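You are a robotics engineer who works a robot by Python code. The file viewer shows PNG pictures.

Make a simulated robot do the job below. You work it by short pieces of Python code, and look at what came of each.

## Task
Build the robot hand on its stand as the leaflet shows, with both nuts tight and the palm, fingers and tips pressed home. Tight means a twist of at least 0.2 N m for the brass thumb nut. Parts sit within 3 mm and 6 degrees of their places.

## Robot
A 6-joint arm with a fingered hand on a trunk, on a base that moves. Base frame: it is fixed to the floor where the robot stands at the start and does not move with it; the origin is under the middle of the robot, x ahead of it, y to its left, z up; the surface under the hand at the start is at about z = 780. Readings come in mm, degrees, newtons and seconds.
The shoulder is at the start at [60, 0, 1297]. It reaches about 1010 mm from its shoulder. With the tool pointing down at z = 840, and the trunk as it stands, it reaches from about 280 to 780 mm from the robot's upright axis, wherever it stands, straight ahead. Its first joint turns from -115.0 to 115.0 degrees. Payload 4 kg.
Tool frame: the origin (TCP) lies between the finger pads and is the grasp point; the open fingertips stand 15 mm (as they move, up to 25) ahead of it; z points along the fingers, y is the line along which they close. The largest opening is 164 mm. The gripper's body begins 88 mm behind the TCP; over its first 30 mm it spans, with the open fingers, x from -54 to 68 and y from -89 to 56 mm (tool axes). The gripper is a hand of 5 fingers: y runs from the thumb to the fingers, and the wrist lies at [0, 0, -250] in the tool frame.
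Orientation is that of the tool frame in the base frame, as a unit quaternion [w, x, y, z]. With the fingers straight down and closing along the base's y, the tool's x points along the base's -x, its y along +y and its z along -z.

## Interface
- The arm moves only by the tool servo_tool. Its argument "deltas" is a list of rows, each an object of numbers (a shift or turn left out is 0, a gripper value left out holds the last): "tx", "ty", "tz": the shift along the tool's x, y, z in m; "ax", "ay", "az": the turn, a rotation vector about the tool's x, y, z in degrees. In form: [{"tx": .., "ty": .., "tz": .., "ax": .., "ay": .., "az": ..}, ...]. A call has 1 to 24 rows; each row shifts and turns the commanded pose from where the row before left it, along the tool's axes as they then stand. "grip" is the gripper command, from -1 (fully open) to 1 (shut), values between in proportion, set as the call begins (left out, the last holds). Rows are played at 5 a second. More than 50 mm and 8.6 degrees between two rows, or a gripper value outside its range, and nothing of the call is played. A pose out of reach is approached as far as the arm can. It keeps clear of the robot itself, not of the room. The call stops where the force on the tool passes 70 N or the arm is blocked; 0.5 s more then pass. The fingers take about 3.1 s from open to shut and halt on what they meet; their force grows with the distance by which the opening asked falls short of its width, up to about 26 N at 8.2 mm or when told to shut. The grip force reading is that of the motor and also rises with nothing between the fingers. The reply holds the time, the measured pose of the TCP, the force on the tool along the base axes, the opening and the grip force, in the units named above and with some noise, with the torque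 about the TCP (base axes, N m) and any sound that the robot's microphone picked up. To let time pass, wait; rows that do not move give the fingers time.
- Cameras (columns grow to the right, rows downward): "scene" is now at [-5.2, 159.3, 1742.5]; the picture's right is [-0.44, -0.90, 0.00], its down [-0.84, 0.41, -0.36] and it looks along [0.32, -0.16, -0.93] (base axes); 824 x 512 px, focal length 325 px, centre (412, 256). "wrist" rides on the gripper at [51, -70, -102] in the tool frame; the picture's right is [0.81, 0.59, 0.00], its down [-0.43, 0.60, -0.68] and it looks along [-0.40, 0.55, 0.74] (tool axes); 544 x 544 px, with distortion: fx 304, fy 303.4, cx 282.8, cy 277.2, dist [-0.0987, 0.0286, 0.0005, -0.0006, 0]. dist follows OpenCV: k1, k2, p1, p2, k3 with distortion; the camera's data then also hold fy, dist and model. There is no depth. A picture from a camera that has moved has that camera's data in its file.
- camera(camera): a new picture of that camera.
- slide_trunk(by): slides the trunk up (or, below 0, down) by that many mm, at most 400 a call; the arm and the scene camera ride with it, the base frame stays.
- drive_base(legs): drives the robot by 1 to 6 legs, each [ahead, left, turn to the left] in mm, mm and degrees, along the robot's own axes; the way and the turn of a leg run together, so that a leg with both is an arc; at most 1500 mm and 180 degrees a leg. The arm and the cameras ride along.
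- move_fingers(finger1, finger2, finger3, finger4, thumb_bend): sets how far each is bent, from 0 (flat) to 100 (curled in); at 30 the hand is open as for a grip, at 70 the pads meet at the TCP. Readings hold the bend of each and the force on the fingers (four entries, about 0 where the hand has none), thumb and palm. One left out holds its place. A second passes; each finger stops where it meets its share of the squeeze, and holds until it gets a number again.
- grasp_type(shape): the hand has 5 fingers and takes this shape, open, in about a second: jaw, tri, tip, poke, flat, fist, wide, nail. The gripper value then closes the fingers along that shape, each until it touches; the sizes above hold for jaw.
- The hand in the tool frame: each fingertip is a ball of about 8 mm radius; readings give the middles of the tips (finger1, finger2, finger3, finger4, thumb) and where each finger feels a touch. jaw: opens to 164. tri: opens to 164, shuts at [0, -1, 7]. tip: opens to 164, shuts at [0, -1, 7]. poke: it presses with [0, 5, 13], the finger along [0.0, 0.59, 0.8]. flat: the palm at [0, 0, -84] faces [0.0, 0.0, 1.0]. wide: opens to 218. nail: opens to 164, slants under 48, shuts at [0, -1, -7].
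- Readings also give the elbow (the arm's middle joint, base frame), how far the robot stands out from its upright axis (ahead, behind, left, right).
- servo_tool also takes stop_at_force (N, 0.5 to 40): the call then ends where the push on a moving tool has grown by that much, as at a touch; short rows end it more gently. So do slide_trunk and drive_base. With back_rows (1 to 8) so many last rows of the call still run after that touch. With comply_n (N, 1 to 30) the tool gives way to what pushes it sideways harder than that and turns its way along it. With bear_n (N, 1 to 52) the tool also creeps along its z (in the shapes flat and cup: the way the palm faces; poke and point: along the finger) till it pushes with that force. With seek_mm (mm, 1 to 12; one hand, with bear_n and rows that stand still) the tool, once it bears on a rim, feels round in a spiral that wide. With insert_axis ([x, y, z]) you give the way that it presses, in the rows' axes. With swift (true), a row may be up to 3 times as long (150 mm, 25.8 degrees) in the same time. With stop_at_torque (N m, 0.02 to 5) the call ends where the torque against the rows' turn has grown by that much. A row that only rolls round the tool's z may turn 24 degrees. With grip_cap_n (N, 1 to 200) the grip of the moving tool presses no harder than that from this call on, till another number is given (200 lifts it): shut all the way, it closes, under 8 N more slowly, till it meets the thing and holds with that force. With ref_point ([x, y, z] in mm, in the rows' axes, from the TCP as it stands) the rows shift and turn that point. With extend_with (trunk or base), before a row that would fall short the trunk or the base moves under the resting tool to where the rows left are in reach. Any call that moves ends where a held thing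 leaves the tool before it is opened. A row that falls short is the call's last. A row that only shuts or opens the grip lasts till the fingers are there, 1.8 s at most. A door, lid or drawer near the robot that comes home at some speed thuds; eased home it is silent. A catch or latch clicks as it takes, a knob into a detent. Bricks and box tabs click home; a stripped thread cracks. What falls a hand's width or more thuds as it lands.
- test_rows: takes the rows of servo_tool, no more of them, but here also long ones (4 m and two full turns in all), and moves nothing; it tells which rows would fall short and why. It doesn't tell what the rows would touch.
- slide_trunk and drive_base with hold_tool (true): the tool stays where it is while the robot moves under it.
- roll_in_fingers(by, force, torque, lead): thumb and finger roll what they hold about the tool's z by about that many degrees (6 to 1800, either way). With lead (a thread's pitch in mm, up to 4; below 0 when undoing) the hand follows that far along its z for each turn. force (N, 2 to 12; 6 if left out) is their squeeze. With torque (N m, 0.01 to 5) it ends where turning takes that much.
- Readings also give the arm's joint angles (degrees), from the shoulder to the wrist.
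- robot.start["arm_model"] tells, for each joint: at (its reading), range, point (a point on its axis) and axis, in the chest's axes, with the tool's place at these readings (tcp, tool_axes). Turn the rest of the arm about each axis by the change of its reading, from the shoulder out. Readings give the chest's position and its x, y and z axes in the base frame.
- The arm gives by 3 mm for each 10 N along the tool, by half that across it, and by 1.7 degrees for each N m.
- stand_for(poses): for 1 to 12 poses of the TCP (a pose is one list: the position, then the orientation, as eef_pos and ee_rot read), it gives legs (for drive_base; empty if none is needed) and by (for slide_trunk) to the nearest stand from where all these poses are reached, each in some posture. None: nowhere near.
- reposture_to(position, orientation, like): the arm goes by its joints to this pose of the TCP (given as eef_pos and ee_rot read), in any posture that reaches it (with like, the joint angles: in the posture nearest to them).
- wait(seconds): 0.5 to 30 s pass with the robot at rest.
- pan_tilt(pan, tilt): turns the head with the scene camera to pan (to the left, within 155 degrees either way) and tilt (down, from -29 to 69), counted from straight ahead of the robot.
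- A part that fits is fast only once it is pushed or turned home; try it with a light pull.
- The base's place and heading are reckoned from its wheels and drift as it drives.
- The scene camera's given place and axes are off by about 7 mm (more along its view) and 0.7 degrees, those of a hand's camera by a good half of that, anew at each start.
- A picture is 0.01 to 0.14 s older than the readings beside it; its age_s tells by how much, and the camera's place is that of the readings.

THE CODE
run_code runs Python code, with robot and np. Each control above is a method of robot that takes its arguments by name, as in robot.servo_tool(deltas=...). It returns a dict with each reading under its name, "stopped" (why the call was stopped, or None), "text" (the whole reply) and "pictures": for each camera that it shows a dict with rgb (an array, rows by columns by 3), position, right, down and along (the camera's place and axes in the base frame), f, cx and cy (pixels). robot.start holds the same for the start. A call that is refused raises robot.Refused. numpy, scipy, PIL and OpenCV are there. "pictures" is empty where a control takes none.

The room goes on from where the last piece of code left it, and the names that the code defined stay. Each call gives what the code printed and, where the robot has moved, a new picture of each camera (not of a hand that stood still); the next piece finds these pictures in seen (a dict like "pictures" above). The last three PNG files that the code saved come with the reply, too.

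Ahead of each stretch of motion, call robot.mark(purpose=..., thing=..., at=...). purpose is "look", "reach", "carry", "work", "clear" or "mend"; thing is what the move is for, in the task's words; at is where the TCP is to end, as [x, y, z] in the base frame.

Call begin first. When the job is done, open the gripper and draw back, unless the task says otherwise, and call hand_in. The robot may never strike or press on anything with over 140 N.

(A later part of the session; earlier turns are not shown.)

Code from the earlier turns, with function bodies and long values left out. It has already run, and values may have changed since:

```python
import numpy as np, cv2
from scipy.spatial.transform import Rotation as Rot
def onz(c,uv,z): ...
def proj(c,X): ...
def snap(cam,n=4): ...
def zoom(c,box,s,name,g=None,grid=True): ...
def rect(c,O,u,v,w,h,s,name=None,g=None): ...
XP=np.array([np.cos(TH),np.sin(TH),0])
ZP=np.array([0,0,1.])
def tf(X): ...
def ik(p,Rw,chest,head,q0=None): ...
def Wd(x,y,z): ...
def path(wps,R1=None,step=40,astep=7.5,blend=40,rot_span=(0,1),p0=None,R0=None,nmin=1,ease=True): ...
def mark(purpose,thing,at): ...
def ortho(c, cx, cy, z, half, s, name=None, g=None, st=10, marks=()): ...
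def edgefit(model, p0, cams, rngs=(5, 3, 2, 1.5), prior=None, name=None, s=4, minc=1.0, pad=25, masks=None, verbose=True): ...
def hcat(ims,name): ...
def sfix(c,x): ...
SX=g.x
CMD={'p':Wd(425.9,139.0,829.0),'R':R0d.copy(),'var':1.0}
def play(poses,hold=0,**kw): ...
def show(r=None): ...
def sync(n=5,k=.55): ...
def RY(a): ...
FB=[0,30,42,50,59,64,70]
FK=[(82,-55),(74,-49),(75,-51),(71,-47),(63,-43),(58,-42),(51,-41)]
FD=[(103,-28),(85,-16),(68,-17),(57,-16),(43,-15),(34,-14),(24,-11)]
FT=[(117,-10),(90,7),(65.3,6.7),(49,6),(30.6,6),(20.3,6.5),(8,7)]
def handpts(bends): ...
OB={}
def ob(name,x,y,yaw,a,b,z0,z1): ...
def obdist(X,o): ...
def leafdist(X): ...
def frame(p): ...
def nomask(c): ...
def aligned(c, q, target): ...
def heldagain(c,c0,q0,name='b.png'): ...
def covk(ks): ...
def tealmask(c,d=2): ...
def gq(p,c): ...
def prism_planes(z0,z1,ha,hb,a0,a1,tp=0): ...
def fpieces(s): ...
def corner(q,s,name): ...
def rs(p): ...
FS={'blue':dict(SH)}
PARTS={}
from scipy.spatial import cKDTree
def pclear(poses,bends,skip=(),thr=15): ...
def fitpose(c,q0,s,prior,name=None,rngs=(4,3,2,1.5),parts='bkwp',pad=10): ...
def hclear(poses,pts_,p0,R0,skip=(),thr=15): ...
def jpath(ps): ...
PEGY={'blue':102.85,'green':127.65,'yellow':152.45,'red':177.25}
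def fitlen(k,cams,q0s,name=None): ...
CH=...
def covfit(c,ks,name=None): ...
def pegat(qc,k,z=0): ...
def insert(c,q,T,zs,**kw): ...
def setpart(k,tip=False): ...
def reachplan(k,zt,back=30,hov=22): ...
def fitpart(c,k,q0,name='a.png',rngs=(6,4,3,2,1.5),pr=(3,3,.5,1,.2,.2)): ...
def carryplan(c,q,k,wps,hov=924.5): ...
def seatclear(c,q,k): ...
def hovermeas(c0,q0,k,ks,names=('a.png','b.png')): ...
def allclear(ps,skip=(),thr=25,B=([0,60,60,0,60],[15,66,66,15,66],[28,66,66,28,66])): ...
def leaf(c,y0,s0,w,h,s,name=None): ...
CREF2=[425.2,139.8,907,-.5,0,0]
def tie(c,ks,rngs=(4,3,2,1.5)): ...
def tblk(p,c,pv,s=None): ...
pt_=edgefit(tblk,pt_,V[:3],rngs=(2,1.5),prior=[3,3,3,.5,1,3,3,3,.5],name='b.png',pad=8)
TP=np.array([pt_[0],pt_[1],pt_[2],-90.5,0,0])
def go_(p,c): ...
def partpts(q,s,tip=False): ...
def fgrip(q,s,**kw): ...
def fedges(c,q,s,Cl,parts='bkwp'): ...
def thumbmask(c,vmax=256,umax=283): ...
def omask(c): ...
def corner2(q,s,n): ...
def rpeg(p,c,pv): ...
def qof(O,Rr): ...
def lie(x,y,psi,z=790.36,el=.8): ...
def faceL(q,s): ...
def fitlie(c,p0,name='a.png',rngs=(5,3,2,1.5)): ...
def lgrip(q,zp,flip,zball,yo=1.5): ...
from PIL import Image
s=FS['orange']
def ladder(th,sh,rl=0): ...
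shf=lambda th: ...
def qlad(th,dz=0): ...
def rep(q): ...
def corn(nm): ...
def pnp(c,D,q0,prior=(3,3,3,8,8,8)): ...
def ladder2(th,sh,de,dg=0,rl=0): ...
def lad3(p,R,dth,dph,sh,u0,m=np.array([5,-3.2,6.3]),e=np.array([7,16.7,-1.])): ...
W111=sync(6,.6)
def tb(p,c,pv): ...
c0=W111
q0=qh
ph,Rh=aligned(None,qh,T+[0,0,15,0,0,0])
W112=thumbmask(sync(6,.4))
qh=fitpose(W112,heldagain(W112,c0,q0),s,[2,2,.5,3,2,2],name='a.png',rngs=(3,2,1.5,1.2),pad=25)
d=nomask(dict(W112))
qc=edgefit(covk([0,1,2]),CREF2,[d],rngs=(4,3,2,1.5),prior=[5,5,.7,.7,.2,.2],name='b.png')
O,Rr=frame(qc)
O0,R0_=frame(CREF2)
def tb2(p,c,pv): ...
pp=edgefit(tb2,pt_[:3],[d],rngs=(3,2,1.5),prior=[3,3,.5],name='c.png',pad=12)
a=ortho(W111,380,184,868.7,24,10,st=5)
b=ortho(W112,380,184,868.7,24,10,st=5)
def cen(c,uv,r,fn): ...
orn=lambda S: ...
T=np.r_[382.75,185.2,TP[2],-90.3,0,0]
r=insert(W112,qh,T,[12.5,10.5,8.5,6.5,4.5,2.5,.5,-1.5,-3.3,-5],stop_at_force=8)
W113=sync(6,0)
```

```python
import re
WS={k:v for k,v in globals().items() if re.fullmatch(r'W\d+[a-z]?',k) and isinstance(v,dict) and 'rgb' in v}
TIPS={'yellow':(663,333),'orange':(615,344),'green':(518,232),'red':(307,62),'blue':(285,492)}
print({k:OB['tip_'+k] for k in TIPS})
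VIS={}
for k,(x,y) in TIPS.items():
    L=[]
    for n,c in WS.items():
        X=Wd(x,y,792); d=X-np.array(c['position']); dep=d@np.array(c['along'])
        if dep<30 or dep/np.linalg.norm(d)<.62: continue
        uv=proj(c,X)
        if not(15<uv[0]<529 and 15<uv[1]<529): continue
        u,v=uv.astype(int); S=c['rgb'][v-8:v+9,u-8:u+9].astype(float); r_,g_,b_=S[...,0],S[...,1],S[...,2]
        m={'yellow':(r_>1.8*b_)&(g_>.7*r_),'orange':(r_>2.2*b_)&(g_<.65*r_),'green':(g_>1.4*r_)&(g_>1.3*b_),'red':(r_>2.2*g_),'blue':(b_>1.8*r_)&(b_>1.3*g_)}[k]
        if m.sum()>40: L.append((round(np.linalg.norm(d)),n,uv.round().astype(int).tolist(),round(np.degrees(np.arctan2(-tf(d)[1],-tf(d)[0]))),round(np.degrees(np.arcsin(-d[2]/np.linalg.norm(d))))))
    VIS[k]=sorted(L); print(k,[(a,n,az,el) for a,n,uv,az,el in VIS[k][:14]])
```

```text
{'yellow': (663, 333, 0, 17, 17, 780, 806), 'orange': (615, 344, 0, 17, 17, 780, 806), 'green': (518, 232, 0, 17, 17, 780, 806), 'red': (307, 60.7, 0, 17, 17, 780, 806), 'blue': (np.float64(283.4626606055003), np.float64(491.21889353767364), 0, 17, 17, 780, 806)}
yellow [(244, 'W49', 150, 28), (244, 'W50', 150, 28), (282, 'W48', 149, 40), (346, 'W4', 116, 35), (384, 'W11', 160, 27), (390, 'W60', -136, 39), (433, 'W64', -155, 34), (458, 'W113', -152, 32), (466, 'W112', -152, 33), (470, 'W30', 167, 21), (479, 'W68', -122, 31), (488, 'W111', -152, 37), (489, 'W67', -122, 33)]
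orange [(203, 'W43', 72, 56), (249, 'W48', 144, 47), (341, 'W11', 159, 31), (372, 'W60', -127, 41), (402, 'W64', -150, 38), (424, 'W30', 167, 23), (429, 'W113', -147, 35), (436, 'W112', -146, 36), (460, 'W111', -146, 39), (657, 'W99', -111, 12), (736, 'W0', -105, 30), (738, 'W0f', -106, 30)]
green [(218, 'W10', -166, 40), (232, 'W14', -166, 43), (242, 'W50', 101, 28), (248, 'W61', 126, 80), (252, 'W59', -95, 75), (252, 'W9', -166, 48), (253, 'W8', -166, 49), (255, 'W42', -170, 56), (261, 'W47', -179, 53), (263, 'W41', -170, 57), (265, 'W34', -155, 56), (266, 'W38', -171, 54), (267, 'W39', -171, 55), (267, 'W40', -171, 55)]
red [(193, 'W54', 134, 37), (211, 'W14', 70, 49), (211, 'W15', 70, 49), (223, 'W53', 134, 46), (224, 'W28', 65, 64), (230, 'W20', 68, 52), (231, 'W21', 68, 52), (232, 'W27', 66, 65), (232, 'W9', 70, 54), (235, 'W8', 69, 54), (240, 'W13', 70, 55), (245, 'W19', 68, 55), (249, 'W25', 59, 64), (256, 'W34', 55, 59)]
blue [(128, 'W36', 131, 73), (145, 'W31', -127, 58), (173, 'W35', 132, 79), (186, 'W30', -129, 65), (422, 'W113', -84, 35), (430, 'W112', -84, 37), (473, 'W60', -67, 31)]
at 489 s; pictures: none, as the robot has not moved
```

```python
def tile(items,name,n=5,sz=200,half=22):
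    ims=[]
    for k,nm in items:
        c=WS[nm]; x,y=TIPS[k]; X=Wd(x,y,792); uv=proj(c,X); dist=np.linalg.norm(X-np.array(c['position']))
        # virtual upright view
        z=(X-np.array(c['position']))/dist; rt=np.cross(z,ZP); rt/=np.linalg.norm(rt); dn=np.cross(z,rt)
        im=rect(c,X-rt*half-dn*half,rt,dn,2*half,2*half,sz/(2*half),None,None).copy()[:sz,:sz]
        d=-tf(z); cv2.putText(im,'%s az%d el%d'%(nm,np.degrees(np.arctan2(d[1],d[0])),np.degrees(np.arcsin(d[2]))),(2,12),0,.42,(255,0,255),1); ims.append(cv2.resize(im,(sz,sz)))
    while len(ims)%n: ims.append(np.zeros((sz,sz,3),np.uint8))
    Image.fromarray(np.vstack([np.hstack(ims[i:i+n]) for i in range(0,len(ims),n)])).save(name)
tile([('blue',n) for n in('W36','W31','W35','W30')]+[('red',n) for n in('W54','W14','W53','W28')]+[('green',n) for n in('W10','W50','W61','W59')]+[('orange',n) for n in('W43','W48')]+[('yellow',n) for n in('W49','W48')],'a.png',n=4,sz=260)
```

```text
at 489 s; pictures: a.png
```

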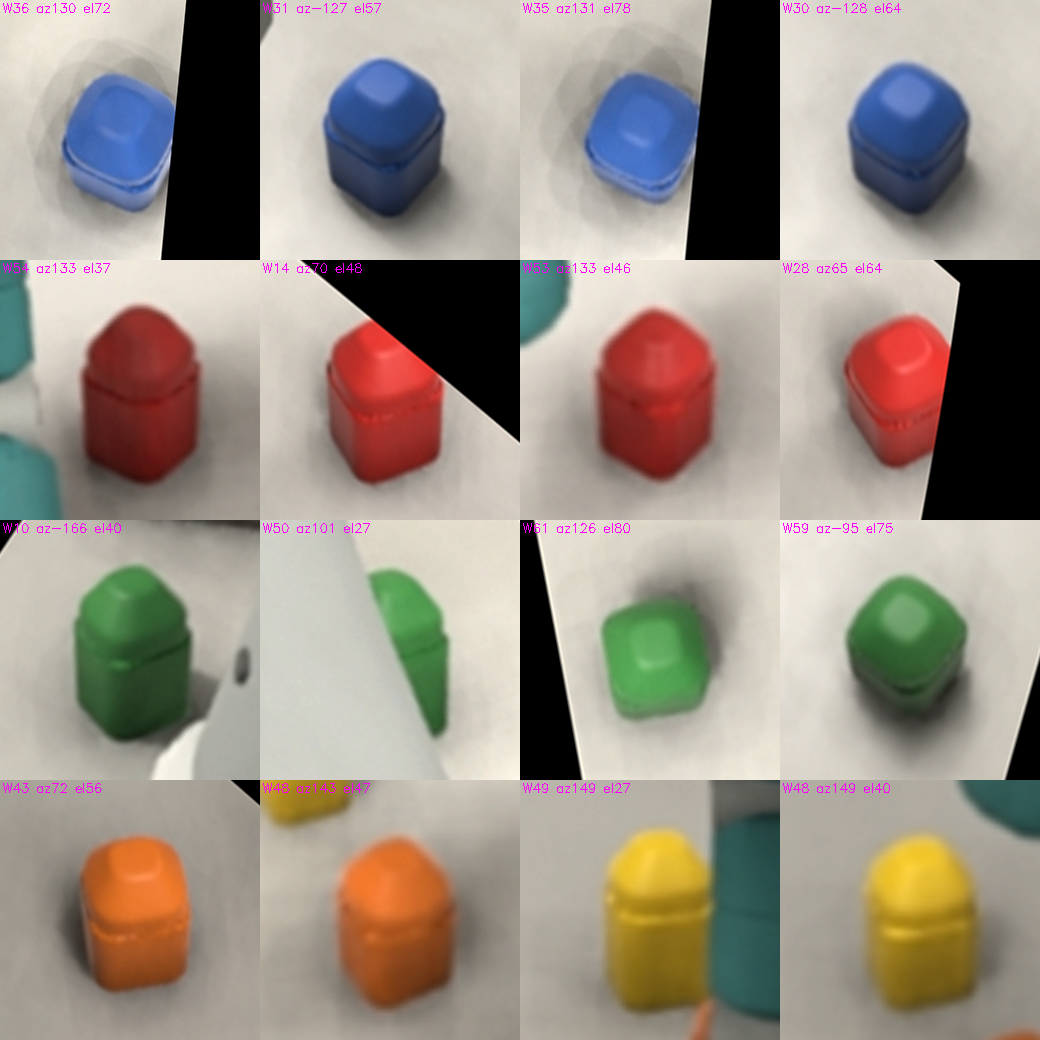

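```python
from scipy.spatial import ConvexHull
def rring(wa,wb,r,z,n=5):
    o=[]
    for i,(sa,sb) in enumerate(((1,1),(-1,1),(-1,-1),(1,-1))):
        for t in np.linspace(0,np.pi/2,n)+i*np.pi/2: o.append([sa*(wa-r)+r*np.cos(t),sb*(wb-r)+r*np.sin(t),z])
    return o
TS=dict(a=8.,b=8.,rb=2.,Hb=16.,zm=21.,wm=7.2,rm=3.5,H=27.,wt=3.3)
def tippts(t):
    return np.array(rring(t['a'],t['b'],t['rb'],0)+rring(t['a'],t['b'],t['rb'],t['Hb'])+rring(t['wm'],t['wm']*t['b']/t['a'],t['rm'],t['zm'])+rring(t['wt'],t['wt']*t['b']/t['a'],t['wt']*.5,t['H']))
def tipmodel(get,step=3.):
    def m(p,c,pv):
        key=(id(c),pv.tobytes())
        if key not in m.cache:
            q,t=get(pv,c); O,Rr=frame(q); uv=proj(c,O+tippts(t)@Rr.T); h=ConvexHull(uv).vertices; h2=np.roll(h,-1); L=np.linalg.norm(uv[h2]-uv[h],axis=1); S=np.r_[0,np.cumsum(L)]
            ss=np.linspace(0,S[-1],max(40,int(S[-1]/step)),endpoint=False); j=np.searchsorted(S,ss,'right')-1; m.cache[key]=(h[j],h2[j],((ss-S[j])/L[j])[:,None])
        i,j,f=m.cache[key]; q,t=get(p,c); O,Rr=frame(q); X=O+tippts(t)@Rr.T; T=X[j]-X[i]
        return X[i]*(1-f)+X[j]*f,T/np.linalg.norm(T,axis=1,keepdims=True)
    m.cache={}; return m
def colmask(c,k):
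    S=cv2.GaussianBlur(c['rgb'].astype(np.float32),(0,0),.6)+3; r_,g_,b_=S[...,0],S[...,1],S[...,2]
    return {'yellow':(r_>1.7*b_)&(g_>.68*r_),'orange':(r_>1.9*b_)&(g_<.7*r_),'green':(g_>1.25*r_)&(g_>1.25*b_),'red':(r_>1.8*g_),'blue':(b_>1.4*r_)&(b_>1.2*g_)}[k]
def tipinit(c,k,xy,z0=780):
    from scipy import ndimage as ni
    lab,n=ni.label(colmask(c,k)); uv=proj(c,Wd(*xy,z0+13)); best=None
    for l in range(1,n+1):
        yy,xx=np.nonzero(lab==l)
        if len(xx)<40: continue
        m=np.array([xx.mean(),yy.mean()]); e=np.linalg.norm(m-uv)
        if best is None or e<best[0]: best=(e,m)
    return tf(onz(c,best[1],z0+12.5))[:2]
def tipyaw(c,k,xy,z0=780):
    M=colmask(c,k); best=[]
    for yw in range(0,90,5):
        O,Rr=frame([*xy,z0,yw,0,0]); uv=proj(c,O+tippts(TS)@Rr.T); x0,y0=(uv.min(0)-6).astype(int); x1,y1=(uv.max(0)+7).astype(int); x0=max(x0,0);y0=max(y0,0)
        sub=M[y0:y1,x0:x1]; im=np.zeros((sub.shape[0]*4,sub.shape[1]*4),np.uint8); cv2.fillConvexPoly(im,np.round((uv[ConvexHull(uv).vertices]-[x0,y0]+.5)*4).astype(np.int32),255)
        best.append((np.abs(cv2.resize(im,sub.shape[::-1],interpolation=cv2.INTER_AREA)/255-sub).sum(),yw))
    return min(best)[1]
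VW=[('blue','W31'),('blue','W30'),('red','W54'),('red','W53'),('green','W10'),('green','W59'),('orange','W43'),('orange','W48'),('yellow','W48')]
Q0=[]
for k,n in VW:
    c=WS[n]; xy=tipinit(c,k,TIPS[k]); Q0.append([*xy,tipyaw(c,k,xy)]); print(k,n,np.round(Q0[-1],1))
```

```text
blue W31 [283.1 492.4  30. ]
blue W30 [283.7 491.9  30. ]
red W54 [304.   62.4  30. ]
red W53 [305.2  62.4  25. ]
green W10 [516.8 231.6  30. ]
green W59 [517.8 234.3  55. ]
orange W43 [613.9 345.   80. ]
orange W48 [611.8 345.2  70. ]
yellow W48 [658.4 333.5  75. ]
at 489 s; pictures: none, as the robot has not moved
```

```python
cams=[tealmask(dict(WS[n]),2) for k,n in VW]; idx={id(c):i for i,c in enumerate(cams)}
TK=['a','b','rb','Hb','zm','wm','rm','H','wt']
def g(p,c):
    i=idx[id(c)]; t=dict(zip(TK,p[:9])); t['b']=t['a']+p[1]; return np.r_[p[9+3*i:11+3*i],780,p[11+3*i],0,0],t
p0=np.r_[[TS[k] for k in TK],np.ravel(Q0)]; p0[1]=0
pf=edgefit(tipmodel(g,2.),p0,cams,rngs=(3,2.5,2,1.5,1.5),prior=[2,.01,1,3,3,2,1,3,1]+[5,5,20]*len(VW),name=None,verbose=False)
print(dict(zip(TK,pf[:9].round(2)))); print(pf[9:].reshape(-1,3).round(1))
def drawtip(c,q,t,sz=330,half=26):
    O,Rr=frame(q); X=O+tippts(t)@Rr.T; uv=proj(c,X); m=(uv.min(0)+uv.max(0))/2; h=int((uv.max(0)-uv.min(0)).max()*.65); x0,y0=np.clip(m-h,0,544-2*h).astype(int); ss=sz/(2*h)
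    im=cv2.resize(zoom(c,(x0,y0,x0+2*h,y0+2*h),ss,None,grid=False),(sz,sz)); U=(uv-[x0,y0]+.5)*ss
    for i in range(4): cv2.polylines(im,[np.round(U[20*i:20*i+20]*16).astype(np.int32)],True,(255,0,255) if i else(0,255,255),1,cv2.LINE_AA,4)
    return im
ims=[drawtip(c,*g(pf,c)) for c in cams]
Image.fromarray(np.vstack([np.hstack(ims[i:i+3]) for i in(0,3,6)])).save('a.png')
```

```text
{'a': np.float64(8.29), 'b': np.float64(0.0), 'rb': np.float64(4.06), 'Hb': np.float64(15.97), 'zm': np.float64(21.0), 'wm': np.float64(7.89), 'rm': np.float64(5.58), 'H': np.float64(26.4), 'wt': np.float64(4.04)}
[[283.9 492.2  14.4]
 [284.3 491.5  15. ]
 [305.4  61.1   7.9]
 [306.4  61.3   7.1]
 [518.  231.6  44.1]
 [517.5 233.5  45. ]
 [614.2 344.1  83.9]
 [612.8 344.4  83.2]
 [659.4 333.   75.1]]
at 489 s; pictures: a.png
```

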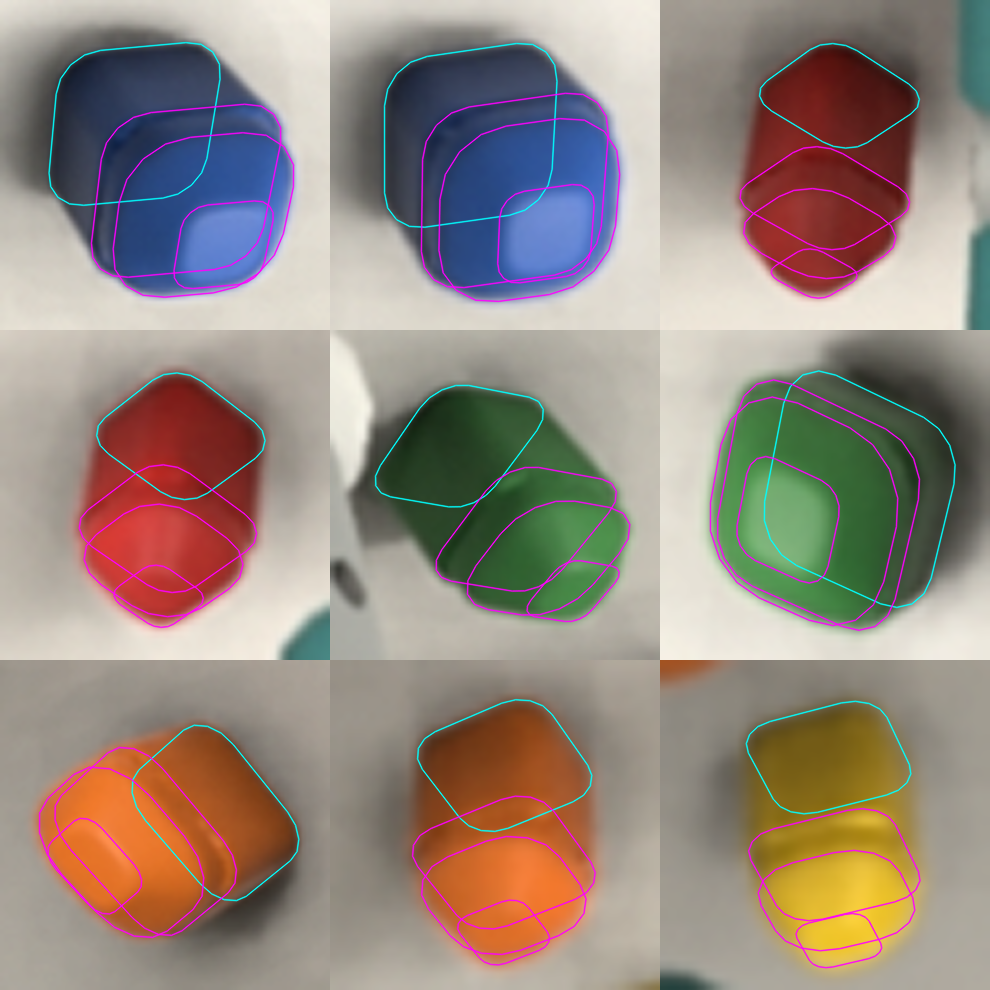

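```python
TS=dict(zip(TK,pf[:9])); TS['b']=TS['a']
TQ={'blue':[284.1,491.9,780,14.7,0,0],'red':[306,61.2,780,7.5,0,0],'green':[517.7,232.5,780,44.5,0,0],'orange':[613.5,344.3,780,83.5,0,0],'yellow':[660,333,780,75,0,0]}
for k in TQ: ob('tip_'+k,TQ[k][0],TQ[k][1],TQ[k][3],16.6,16.6,780,806.4)
PARTS['m_orange']=partpts(np.r_[TP[:3],-90.4,0,0],FS['orange'])
SEAT={k:np.array([425.6-FS[k]['d'],PEGY[k],907+FS[k]['Hw'],-.4,0,0]) for k in PEGY}
O,Rr=frame(np.r_[TP[:3],-90.4,0,0]); SEAT['orange']=np.r_[tf(O+Rr@np.array([-s['d'],s['db'],s['Hw']])),-.4,0,0]
print({k:v.round(1).tolist() for k,v in SEAT.items()})
def tipcloud(q):
    L=[]; t=TS
    for z in np.arange(0,t['H']+.1,1.2):
        w=np.interp(z,[0,t['Hb'],t['zm'],t['H']],[t['a'],t['a'],t['wm'],t['wt']]); r=np.interp(z,[0,t['Hb'],t['zm'],t['H']],[t['rb'],t['rb'],t['rm'],2]); Rg=np.array(rring(w,w,r,z)); Rg=np.vstack([Rg,Rg[:1]])
        S=np.r_[0,np.cumsum(np.linalg.norm(np.diff(Rg,axis=0),axis=1))]; ss=np.arange(0,S[-1],1.2); L.append(np.stack([np.interp(ss,S,Rg[:,i]) for i in range(3)],1))
    O,Rr=frame(q); return O+np.vstack(L)@Rr.T
def tgrip(q,yaw,h=13,yo=1.5,lean=(0,0)):
    # hand yaw given in table frame; lean about tool x,y in degrees
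    O,Rr=frame(q); R=RY(yaw)@Rot.from_rotvec(np.radians([lean[0],lean[1],0])).as_matrix(); mid=O+Rr[:,2]*h
    return mid+R[:,1]*yo-R[:,2]*6.5,R
BB=([0,61,61,0,61],[15,67,67,15,66],[28,67,67,28,66])
for k in('orange','blue','red','green','yellow'):
    print(k)
    for j in range(-3,3):
        yw=TQ[k][3]+90*j
        if abs(yw)>200: continue
        pg,Rg=tgrip(TQ[k],yw); ps=[(pg+ZP*z,Rg) for z in(40,20,0)]
        print('  pick',round(yw),allclear(ps,skip=('tip_'+k,),thr=18,B=BB),jpath(ps)[-1])
```

```text
{'blue': [417.7, 102.8, 954.3, -0.4, 0.0, 0.0], 'green': [417.6, 127.6, 969.4, -0.4, 0.0, 0.0], 'yellow': [417.8, 152.4, 976.4, -0.4, 0.0, 0.0], 'red': [417.5, 177.2, 966.2, -0.4, 0.0, 0.0], 'orange': [380.1, 190.9, 920.3, -0.4, 0.0, 0.0]}
orange
  pick -186 {'leaflet': (-12.0, 'f1.1'), 'tip_yellow': (-4.7, 'f5.2'), 'rest': (9.5, 'f2.2')} [-2, 48, 93, 0, 39, -161]
  pick -96 {'rest': (-8.4, 'f4.2'), 'tip_yellow': (13.8, 'f2.1')} [2, 47, 97, -164, -34, -88, np.float64(50.2)]
  pick -6 {'tip_yellow': (0.9, 'f3.2'), 'leaflet': (1.3, 'f4.2'), 'rest': (8.6, 'f5.2')} [-2, 48, 92, 0, 40, 19]
  pick 84 {'rest': (-8.4, 'f1.2')} [-2, 48, 92, 0, 40, -71]
  pick 174 {'leaflet': (-12.0, 'f1.1'), 'tip_yellow': (-4.7, 'f5.2'), 'rest': (9.5, 'f2.2')} [-2, 48, 93, 0, 39, -161]
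blue
  pick -165 {} [-39, 28, 135, 0, 17, -146]
  pick -75 {} [-38, 28, 135, 0, 17, 124]
  pick 15 {} [-38, 28, 135, 0, 17, 34]
  pick 105 {} [-39, 28, 135, 0, 17, -56]
  pick 195 {} [-39, 28, 135, 0, 17, -146]
red
  pick -172 {} [40, 26, 147, -45, 5, -172, np.float64(30.6)]
  pick -82 {'palm': (-16.2, 'f1.2'), 'plate': (-5.4, 'f1.2'), 'rings': (-5.2, 'f1.2'), 's0': (1.6, 'f1.1'), 'cover': (6.5, 'f1.1'), 's1': (7.8, 'f1.1')} [43, 24, 144, 0, 12, 50]
  pick 8 {} [43, 24, 144, 0, 12, -39]
  pick 98 {'palm': (6.6, 'f4.1'), 'cover': (8.4, 'f4.0'), 'plate': (10.1, 'f4.2')} [43, 24, 144, 0, 12, -129]
  pick 188 {} [40, 26, 147, -45, 5, -172, np.float64(30.6)]
green
  pick -136 {'leaflet': (-11.0, 'f1.1'), 'palm': (-4.9, 'f3.0'), 'cover': (-1.1, 'f3.0'), 'plate': (7.0, 'f3.2'), 'nut1': (10.9, 'f3.0')} [13, 37, 118, -164, -24, -61, np.float64(36.6)]
  pick -46 {'palm': (-24.9, 'f4.1'), 'cover': (-14.3, 'f4.0'), 's3': (-10.9, 'f4.1'), 'rest': (-8.4, 'f1.2'), 'plate': (-5.4, 'f4.2'), 'nut1': (-0.2, 'f4.0'), 'rings': (4.3, 'f4.2'), 'tblock': (4.5, 'f4.2'), 'm_red': (4.6, 'f4.0'), 's2': (13.1, 'f4.1'), 'leaflet': (15.4, 'f2.0')} [9, 37, 115, 0, 28, 47]
  pick 44 {'nut1': (-18.7, 'cam'), 'cover': (-14.8, 'cam'), 'plate': (9.8, 'f5.2'), 'leaflet': (11.0, 'f4.2'), 'palm': (11.3, 'f5.0'), 'm_red': (13.2, 'cam'), 's3': (13.6, 'cam')} [9, 37, 115, 0, 28, -43]
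  pick 134 {'plate': (-5.4, 'f1.2'), 'rings': (2.3, 'f1.2'), 'palm': (3.6, 'f1.2'), 'leaflet': (8.3, 'f4.1'), 'cover': (14.8, 'f1.0'), 's2': (17.9, 'f1.1')} [9, 37, 115, 0, 28, -133]
yellow
  pick -195 {'leaflet': (-14.0, 'f1.0'), 'tip_orange': (4.8, 'f2.2')} [0, 53, 82, 0, 45, -155]
  pick -105 {'rest': (0.9, 'f4.2'), 'leaflet': (7.6, 'f2.0'), 'tip_orange': (16.7, 'f3.2')} [4, 52, 87, -164, -39, -81, np.float64(55.7)]
  pick -15 {'leaflet': (-11.6, 'f4.1'), 'tip_orange': (-5.0, 'f5.2')} [0, 54, 81, 0, 45, 25]
  pick 75 {'rest': (-7.2, 'f1.2'), 'leaflet': (8.5, 'f5.0')} [0, 54, 81, 0, 45, -65]
  pick 165 {'leaflet': (-14.0, 'f1.0'), 'tip_orange': (4.8, 'f2.2')} [0, 53, 82, 0, 45, -155]
at 489 s; pictures: none, as the robot has not moved
```

```python
for k in('rest','plate','palm','cover','nut1','nut2','rings'): print(k,np.round(OB[k],1))
print(FB,FK,FD,FT)
def box(o):
    x,y,yw,a,b,z0,z1=o; c_,s_=np.cos(np.radians(yw)),np.sin(np.radians(yw)); return [[x+i*a/2*c_-j*b/2*s_,y+i*a/2*s_+j*b/2*c_] for i,j in((1,1),(1,-1),(-1,-1),(-1,1))]
mk=[box(OB[k]) for k in('rest','tip_orange','tip_yellow','tip_green','plate')]
a=ortho(WS['W48'],590,340,785,130,3.5,st=20,marks=mk); b=ortho(WS['W61'],540,260,785,130,3.5,st=20,marks=mk)
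Image.fromarray(a).save('a.png'); Image.fromarray(b).save('b.png')
SC=sfix(snap('scene',6),SX); ortho(SC,560,300,783,200,2.5,'c.png',st=20,marks=mk);
```

```text
rest [544 390   0  46 155 780 793]
plate [425.3 139.7   0.  110.  150.  780.  790. ]
palm [425.  140.4   0.   50.  151.  849.  876. ]
cover [ 4.255e+02  1.398e+02 -5.000e-01  5.000e+01  1.510e+02  9.010e+02
  9.070e+02]
nut1 [425.5 205.6   0.   24.   24.  906.  933. ]
nut2 [425.3  74.3   0.   24.   24.  906.  933. ]
rings [425.3 139.9   0.   52.   52.  790.  849. ]
[0, 30, 42, 50, 59, 64, 70] [(82, -55), (74, -49), (75, -51), (71, -47), (63, -43), (58, -42), (51, -41)] [(103, -28), (85, -16), (68, -17), (57, -16), (43, -15), (34, -14), (24, -11)] [(117, -10), (90, 7), (65.3, 6.7), (49, 6), (30.6, 6), (20.3, 6.5), (8, 7)]
at 489 s; pictures: a.png, b.png, c.png
```

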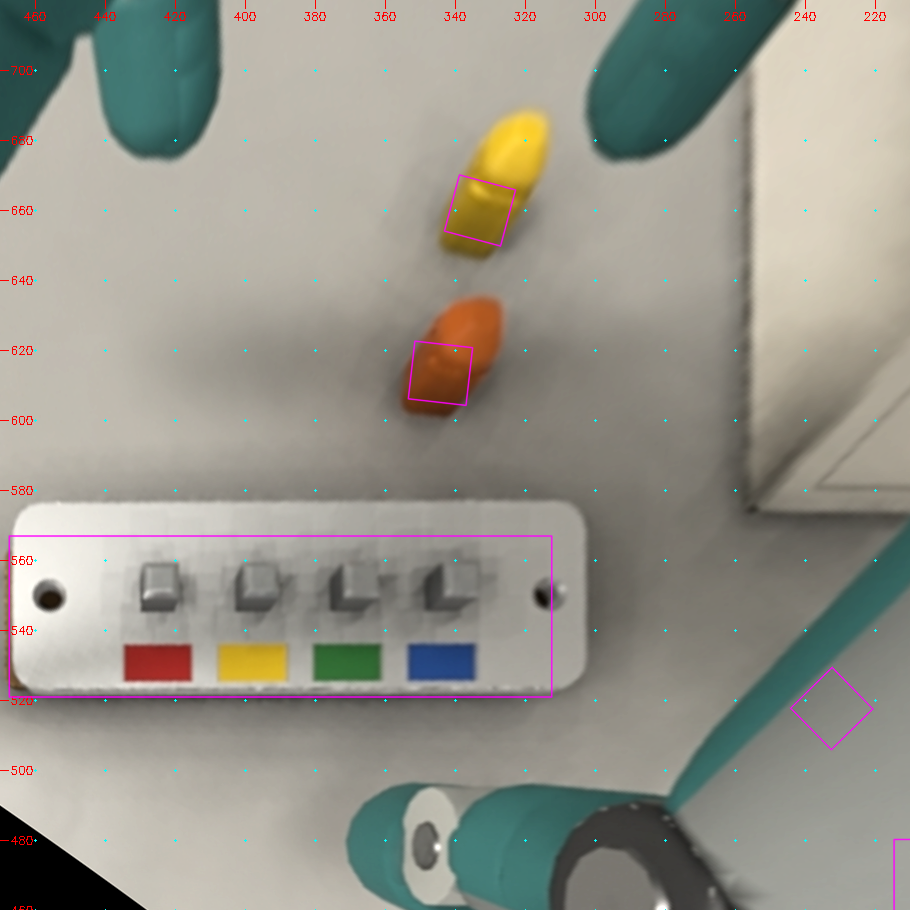

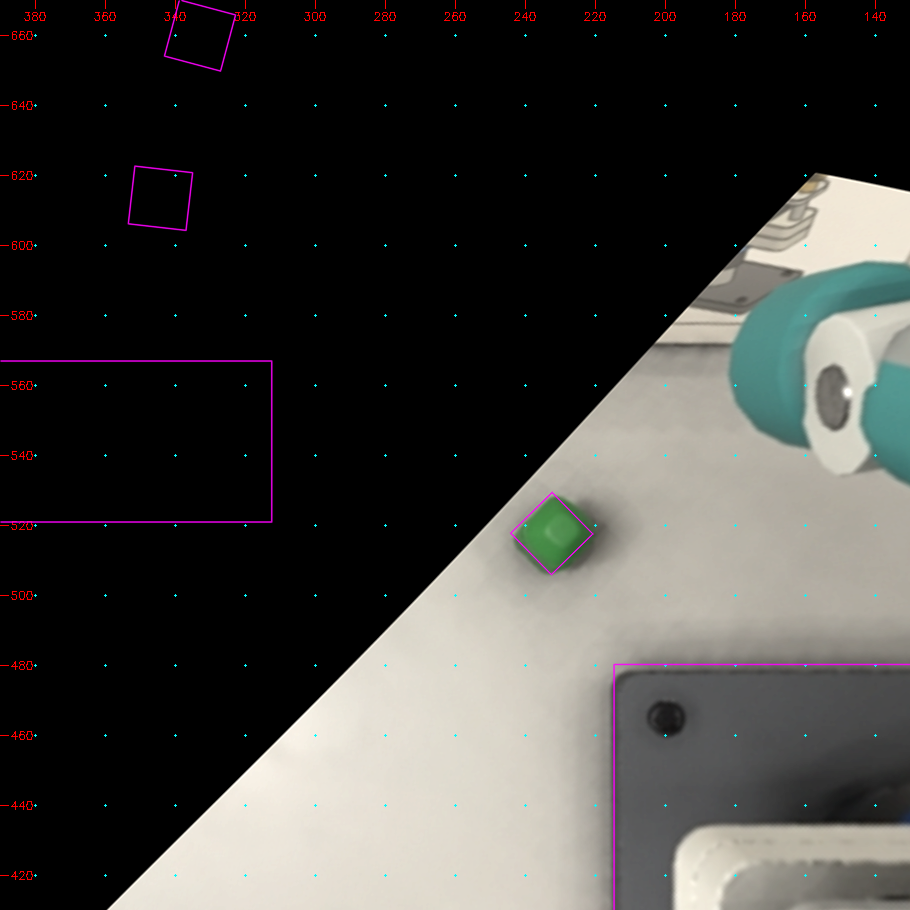

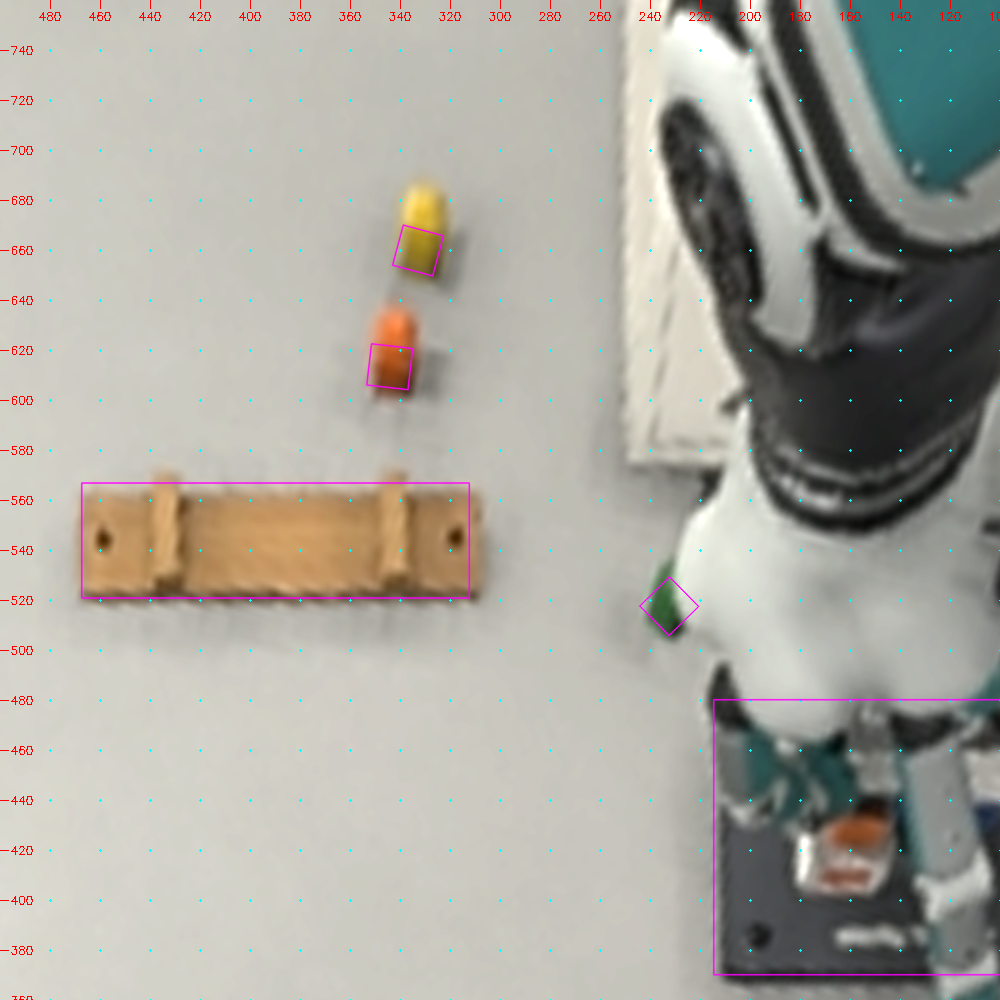

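```python
ob('rest',542.5,387.5,0,42,160,780,786); ob('rest1',542.5,341.5,0,42,12,786,797); ob('rest2',542.5,433,0,42,12,786,797)
HP={}
def hp_(b):
    if tuple(b) not in HP: HP[tuple(b)]=handpts(b)
    return HP[tuple(b)]
TREES={}
def mktrees():
    TREES.clear(); TREES.update({k:cKDTree(v) for k,v in PARTS.items()})
def minclear(p,R,B,skip=(),table=True):
    out={}
    for b in B:
        H,rad,nm=hp_(b); X=p+H@R.T; D={}
        for k,o in OB.items():
            if k not in skip and np.hypot(*(tf(p)[:2]-o[:2]))<330: D[k]=obdist(X,o)-rad
        D['leaflet']=leafdist(X+XP*3)-rad
        for k,T in TREES.items():
            if k not in skip and np.linalg.norm(tf(p)[:2]-[420,150])<260: D[k]=T.query(X,distance_upper_bound=80)[0]-rad
        if table: D['table']=np.where(np.array([n[:2] in('f1','f4') for n in nm]),X[:,2]-780-rad,99)
        for k,d in D.items():
            j=d.argmin()
            if k not in out or d[j]<out[k][0]: out[k]=(round(float(d[j]),1),nm[j])
    return sorted(out.items(),key=lambda x:x[1][0])
mktrees()
BP=([0,62,62,0,62],[10,67,67,10,66],[20,67,67,20,66])
for k in('orange','yellow','green'):
    L=[]
    for j in range(-3,2):
      for de in(-14,0,14):
        yw=TQ[k][3]+90*j+de
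        if abs(yw)>190: continue
        for lx in(-12,-6,0,6,12):
          for ly in(-6,-3,0,3,6):
            pg,Rg=tgrip(TQ[k],yw,13.5,lean=(lx,ly)); m=minclear(pg,Rg,BP,skip=('tip_'+k,)+(('tip_orange',) if k!='orange' else()))
            L.append((m[0][1][0],round(yw),de,lx,ly,m[:3]))
    print(k)
    seen_=set()
    for l in sorted(L,key=lambda l:-l[0]+.1*abs(l[3])+.1*abs(l[4])):
        if (l[1]) in seen_ or l[0]<0: continue
        seen_.add(l[1]); print('  ',l)
```

```text
orange
   (10.7, -96, 0, 12, -3, [('table', (10.7, 'f1.2')), ('leaflet', (13.0, 'body')), ('tip_yellow', (14.3, 'f2.1'))])
   (10.7, 98, 14, 12, 3, [('table', (10.7, 'f4.2')), ('rest', (14.6, 'f1.2')), ('tip_yellow', (23.0, 'f5.2'))])
   (9.6, -110, -14, 12, 0, [('rest', (9.6, 'f4.2')), ('leaflet', (9.6, 'f2.0')), ('rest1', (14.5, 'f3.2'))])
   (5.4, -82, 14, 6, 0, [('rest1', (5.4, 'f4.2')), ('tip_yellow', (5.8, 'f2.2')), ('rest', (7.5, 'f4.2'))])
   (6.0, 84, 0, 12, 3, [('rest1', (6.0, 'f1.2')), ('table', (10.7, 'f4.2')), ('rest', (14.8, 'f1.2'))])
   (5.8, 70, -14, 12, 6, [('table', (5.8, 'f4.2')), ('rest1', (9.4, 'f1.2')), ('leaflet', (13.1, 'f4.2'))])
   (3.6, -20, -14, -6, 0, [('tip_yellow', (3.6, 'f2.2')), ('table', (6.6, 'f1.2')), ('rest1', (11.0, 'f5.2'))])
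   (1.2, -6, 0, 0, -3, [('tip_yellow', (1.2, 'f3.2')), ('leaflet', (2.9, 'f4.2')), ('table', (4.7, 'f1.2'))])
yellow
   (10.7, 89, 14, 12, 3, [('table', (10.7, 'f4.2')), ('rest', (14.6, 'f1.2')), ('leaflet', (18.9, 'f5.0'))])
   (8.5, -105, 0, 0, 0, [('leaflet', (8.5, 'f2.0')), ('rest', (9.2, 'f4.2')), ('table', (9.7, 'f1.2'))])
   (6.6, -119, -14, -6, 0, [('table', (6.6, 'f1.2')), ('leaflet', (9.8, 'f2.0')), ('rest2', (11.9, 'f4.2'))])
   (5.8, -91, 14, 6, 0, [('leaflet', (5.8, 'body')), ('rest', (6.9, 'f4.2')), ('rest1', (7.5, 'f4.2'))])
   (5.8, 75, 0, 12, 6, [('table', (5.8, 'f4.2')), ('rest1', (8.8, 'f1.2')), ('leaflet', (11.2, 'f4.2'))])
   (2.6, -29, -14, 6, -6, [('leaflet', (2.6, 'f4.2')), ('table', (2.8, 'f1.2')), ('rest', (47.3, 'f4.2'))])
green
   (6.8, 30, -14, 6, 0, [('leaflet', (6.8, 'f3.0')), ('palm', (8.0, 'f5.0')), ('nut1', (9.2, 'cam'))])
   (6.2, 148, 14, 12, 3, [('cover', (6.2, 'body')), ('palm', (8.2, 'f2.0')), ('plate', (9.7, 'f2.2'))])
   (5.8, 44, 0, 12, -6, [('table', (5.8, 'f1.2')), ('leaflet', (6.6, 'f3.0')), ('nut1', (8.7, 'cam'))])
   (3.0, 134, 0, 0, 3, [('rings', (3.0, 'f1.2')), ('plate', (4.6, 'f1.2')), ('table', (4.7, 'f4.2'))])
at 489 s; pictures: none, as the robot has not moved
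```

```python
P0=dict(PARTS)
def placeopts(k,de,lean,yaws,h=13.5):
    for y0 in yaws:
        pg,Rg=tgrip(SEAT[k],y0+de-.4,h,lean=lean)
        m1=minclear(pg,Rg,([20,67,67,20,66],[28,67,67,28,66]),skip=('m_'+k,),table=False)[:3]; m2=minclear(pg,Rg,([0,63,63,0,63],),skip=('m_'+k,),table=False)[:3]
        x0=np.array([15,0,140,0,40,10-15-((y0+de+180)%360-180)]); x0[5]=np.clip(x0[5],-170,170); J=[]
        for z in(0,45):
            x,e=ik(pg+ZP*z,Rg,CH,.05,x0.astype(float)); J.append((x.round().astype(int).tolist(),round(e)))
        print(k,y0+de,lean,'held',m1,'open',m2,J)
placeopts('orange',14,(12,3),(90,0,-90)); placeopts('orange',0,(12,3),(90,0,-90))
PARTS['t_orange']=tipcloud(SEAT['orange']); mktrees()
for de in(0,-14): placeopts('blue',de,(0,0),(0,)); placeopts('blue',de,(6,0),(0,))
PARTS['t_blue']=tipcloud(SEAT['blue']); mktrees()
for de in(0,14): placeopts('red',de,(0,0),(0,)); placeopts('red',de,(6,0),(0,))
PARTS['t_red']=tipcloud(SEAT['red']); mktrees()
for de in(0,-14): placeopts('green',de,(6,0),(0,))
PARTS['t_green']=tipcloud(SEAT['green']); mktrees()
for de in(0,14): placeopts('yellow',de,(12,3),(0,))
PARTS.clear(); PARTS.update(P0); mktrees()
pc=CMD['p']+CMD['R']@np.array([51,-70,-112]); uv=proj(SC,pc); print(uv); u,v=uv.astype(int); im=zoom(SC,(u-55,v-45,u+45,v+55),10,None)
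for dz in(-102,):
    for a in np.linspace(0,2*np.pi,24):
        w=proj(SC,pc+22*(np.cos(a)*np.array(SC['right'])+np.sin(a)*np.array(SC['down']))); cv2.circle(im,(int((w[0]-u+55.5)*10),int((w[1]-v+45.5)*10)),2,(255,0,255),-1)
Image.fromarray(im).save('a.png')
```

```text
orange 104 (12, 3) held [('m_yellow', (5.6, 'f5.1')), ('m_red', (9.4, 'f5.1')), ('nut1', (15.4, 'f3.2'))] open [('m_yellow', (5.2, 'f5.1')), ('m_red', (10.0, 'f5.1')), ('nut1', (13.4, 'f3.2'))] [([6, 3, 140, -19, 40, -84], 0), ([6, -4, 138, -17, 48, -88], 0)]
orange 14 (12, 3) held [('m_red', (-9.9, 'f3.1')), ('m_yellow', (-0.5, 'f3.1')), ('nut1', (5.6, 'f3.2'))] open [('m_red', (-9.8, 'f3.2')), ('m_yellow', (-0.8, 'f3.1')), ('nut1', (3.0, 'f2.2'))] [([15, 10, 130, -1, 52, -17], 0), ([15, 5, 129, -1, 59, -18], 0)]
orange -76 (12, 3) held [('m_yellow', (-13.3, 'f2.0')), ('m_green', (-4.6, 'f2.0')), ('m_red', (-2.5, 'f2.1'))] open [('m_yellow', (-12.0, 'f2.1')), ('m_green', (-7.3, 'f2.0')), ('m_red', (-2.0, 'f2.1'))] [([26, 4, 138, 18, 42, 48], 0), ([26, -2, 137, 16, 50, 51], 0)]
orange 90 (12, 3) held [('nut1', (9.4, 'f3.1')), ('m_yellow', (14.2, 'f5.1')), ('m_red', (16.5, 'f5.1'))] open [('nut1', (6.1, 'f3.2')), ('cover', (14.5, 'f3.2')), ('m_yellow', (14.5, 'f5.1'))] [([7, 4, 138, -17, 43, -73], 0), ([7, -2, 136, -15, 51, -76], 0)]
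orange 0 (12, 3) held [('m_yellow', (-12.7, 'f3.1')), ('m_red', (-10.2, 'f3.1')), ('nut1', (3.6, 'f2.2'))] open [('m_yellow', (-12.3, 'f3.1')), ('m_red', (-10.0, 'f3.1')), ('nut1', (-0.6, 'f2.2'))] [([17, 10, 130, 2, 52, -8], 0), ([17, 5, 129, 2, 59, -8], 0)]
orange -90 (12, 3) held [('m_green', (-10.5, 'f2.0')), ('m_yellow', (-8.4, 'f2.1')), ('m_red', (6.4, 'f2.1'))] open [('m_green', (-12.7, 'f2.1')), ('m_yellow', (-7.6, 'f2.1')), ('m_red', (7.3, 'f2.1'))] [([26, 2, 141, 20, 39, 60], 0), ([26, -4, 139, 17, 47, 63], 0)]
blue 0 (0, 0) held [('m_green', (-0.1, 'f2.2')), ('m_red', (9.1, 'f1.2')), ('t_orange', (13.9, 'f1.2'))] open [('m_green', (1.7, 'f2.2')), ('m_yellow', (19.2, 'f2.2')), ('nut2', (26.1, 'f3.2'))] [([29, 5, 129, 0, 46, -18], 0), ([29, 1, 127, 0, 53, -18], 0)]
blue 0 (6, 0) held [('m_green', (-0.2, 'f2.2')), ('m_red', (9.4, 'f1.2')), ('t_orange', (16.7, 'f1.2'))] open [('m_green', (1.0, 'f2.2')), ('m_yellow', (19.3, 'f2.2')), ('nut2', (24.1, 'f3.2'))] [([27, 9, 124, -2, 52, -15], 0), ([27, 5, 122, -2, 59, -15], 0)]
blue -14 (0, 0) held [('m_red', (-0.2, 'f1.2')), ('m_green', (3.7, 'f2.2')), ('m_yellow', (20.0, 'f1.2'))] open [('m_green', (6.2, 'f2.2')), ('m_red', (25.3, 'f1.1')), ('nut2', (25.9, 'f3.2'))] [([29, 5, 129, 0, 46, -4], 0), ([29, 1, 127, 0, 53, -4], 0)]
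blue -14 (6, 0) held [('m_red', (0.8, 'f1.2')), ('m_green', (3.5, 'f2.2')), ('m_yellow', (20.4, 'f1.2'))] open [('m_green', (5.6, 'f2.2')), ('nut2', (23.9, 'f3.2')), ('m_yellow', (25.8, 'f2.2'))] [([28, 9, 124, 0, 53, -3], 0), ([28, 5, 122, 0, 59, -3], 0)]
red 0 (0, 0) held [('m_yellow', (0.4, 'f3.2')), ('t_blue', (13.4, 'f4.2')), ('m_blue', (21.9, 'f4.2'))] open [('m_yellow', (2.4, 'f3.2')), ('m_green', (22.6, 'f3.2')), ('t_orange', (28.0, 'f5.2'))] [([18, 2, 131, 0, 47, -7], 0), ([18, -3, 129, 0, 54, -7], 0)]
red 0 (6, 0) held [('m_yellow', (0.0, 'f3.2')), ('t_blue', (14.1, 'f4.2')), ('m_blue', (23.4, 'f4.2'))] open [('m_yellow', (1.8, 'f3.2')), ('m_green', (22.0, 'f3.2')), ('t_orange', (30.0, 'f5.2'))] [([17, 6, 127, -1, 54, -6], 0), ([17, 1, 124, -1, 61, -6], 0)]
red 14 (0, 0) held [('t_blue', (1.8, 'f4.2')), ('m_yellow', (4.0, 'f3.2')), ('m_blue', (12.4, 'f4.2'))] open [('m_yellow', (6.9, 'f3.2')), ('m_green', (28.1, 'f3.2')), ('t_blue', (29.6, 'f4.2'))] [([18, 2, 131, 0, 47, -21], 0), ([18, -3, 129, 0, 54, -21], 0)]
red 14 (6, 0) held [('t_blue', (3.1, 'f4.2')), ('m_yellow', (3.7, 'f3.2')), ('m_blue', (14.5, 'f4.2'))] open [('m_yellow', (6.3, 'f3.2')), ('m_green', (27.5, 'f3.2')), ('t_blue', (31.1, 'f4.2'))] [([16, 5, 127, -2, 53, -18], 0), ([16, 1, 124, -2, 60, -18], 0)]
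green 0 (6, 0) held [('m_yellow', (1.4, 'f2.2')), ('t_blue', (4.6, 'f3.2')), ('m_blue', (14.8, 'f3.2'))] open [('m_yellow', (3.1, 'f2.2')), ('t_blue', (6.0, 'f3.2')), ('m_blue', (15.9, 'f3.2'))] [([24, 7, 125, -2, 54, -12], 0), ([24, 2, 122, -2, 61, -12], 0)]
green -14 (6, 0) held [('t_blue', (1.3, 'f3.2')), ('m_yellow', (4.8, 'f2.2')), ('m_blue', (12.4, 'f3.2'))] open [('t_blue', (1.4, 'f3.2')), ('m_yellow', (7.4, 'f2.2')), ('m_blue', (12.3, 'f3.2'))] [([25, 7, 125, 0, 55, 0], 0), ([25, 2, 122, 0, 61, 0], 0)]
yellow 0 (12, 3) held [('t_green', (2.0, 'f3.2')), ('t_red', (2.9, 'f2.2')), ('m_green', (8.6, 'f3.2'))] open [('t_green', (3.7, 'f3.2')), ('t_red', (4.7, 'f2.2')), ('m_green', (9.6, 'f3.2'))] [([22, 10, 121, 1, 62, -11], 0), ([22, 6, 118, 1, 69, -11], 0)]
yellow 14 (12, 3) held [('t_red', (-0.6, 'f2.2')), ('t_green', (5.6, 'f3.2')), ('m_red', (8.3, 'f2.2'))] open [('t_red', (-0.3, 'f2.2')), ('m_red', (8.2, 'f2.2')), ('t_green', (8.5, 'f3.2'))] [([20, 10, 121, -2, 62, -22], 0), ([20, 6, 118, -2, 68, -22], 0)]
[463.77038529 153.49442206]
at 489 s; pictures: a.png
```

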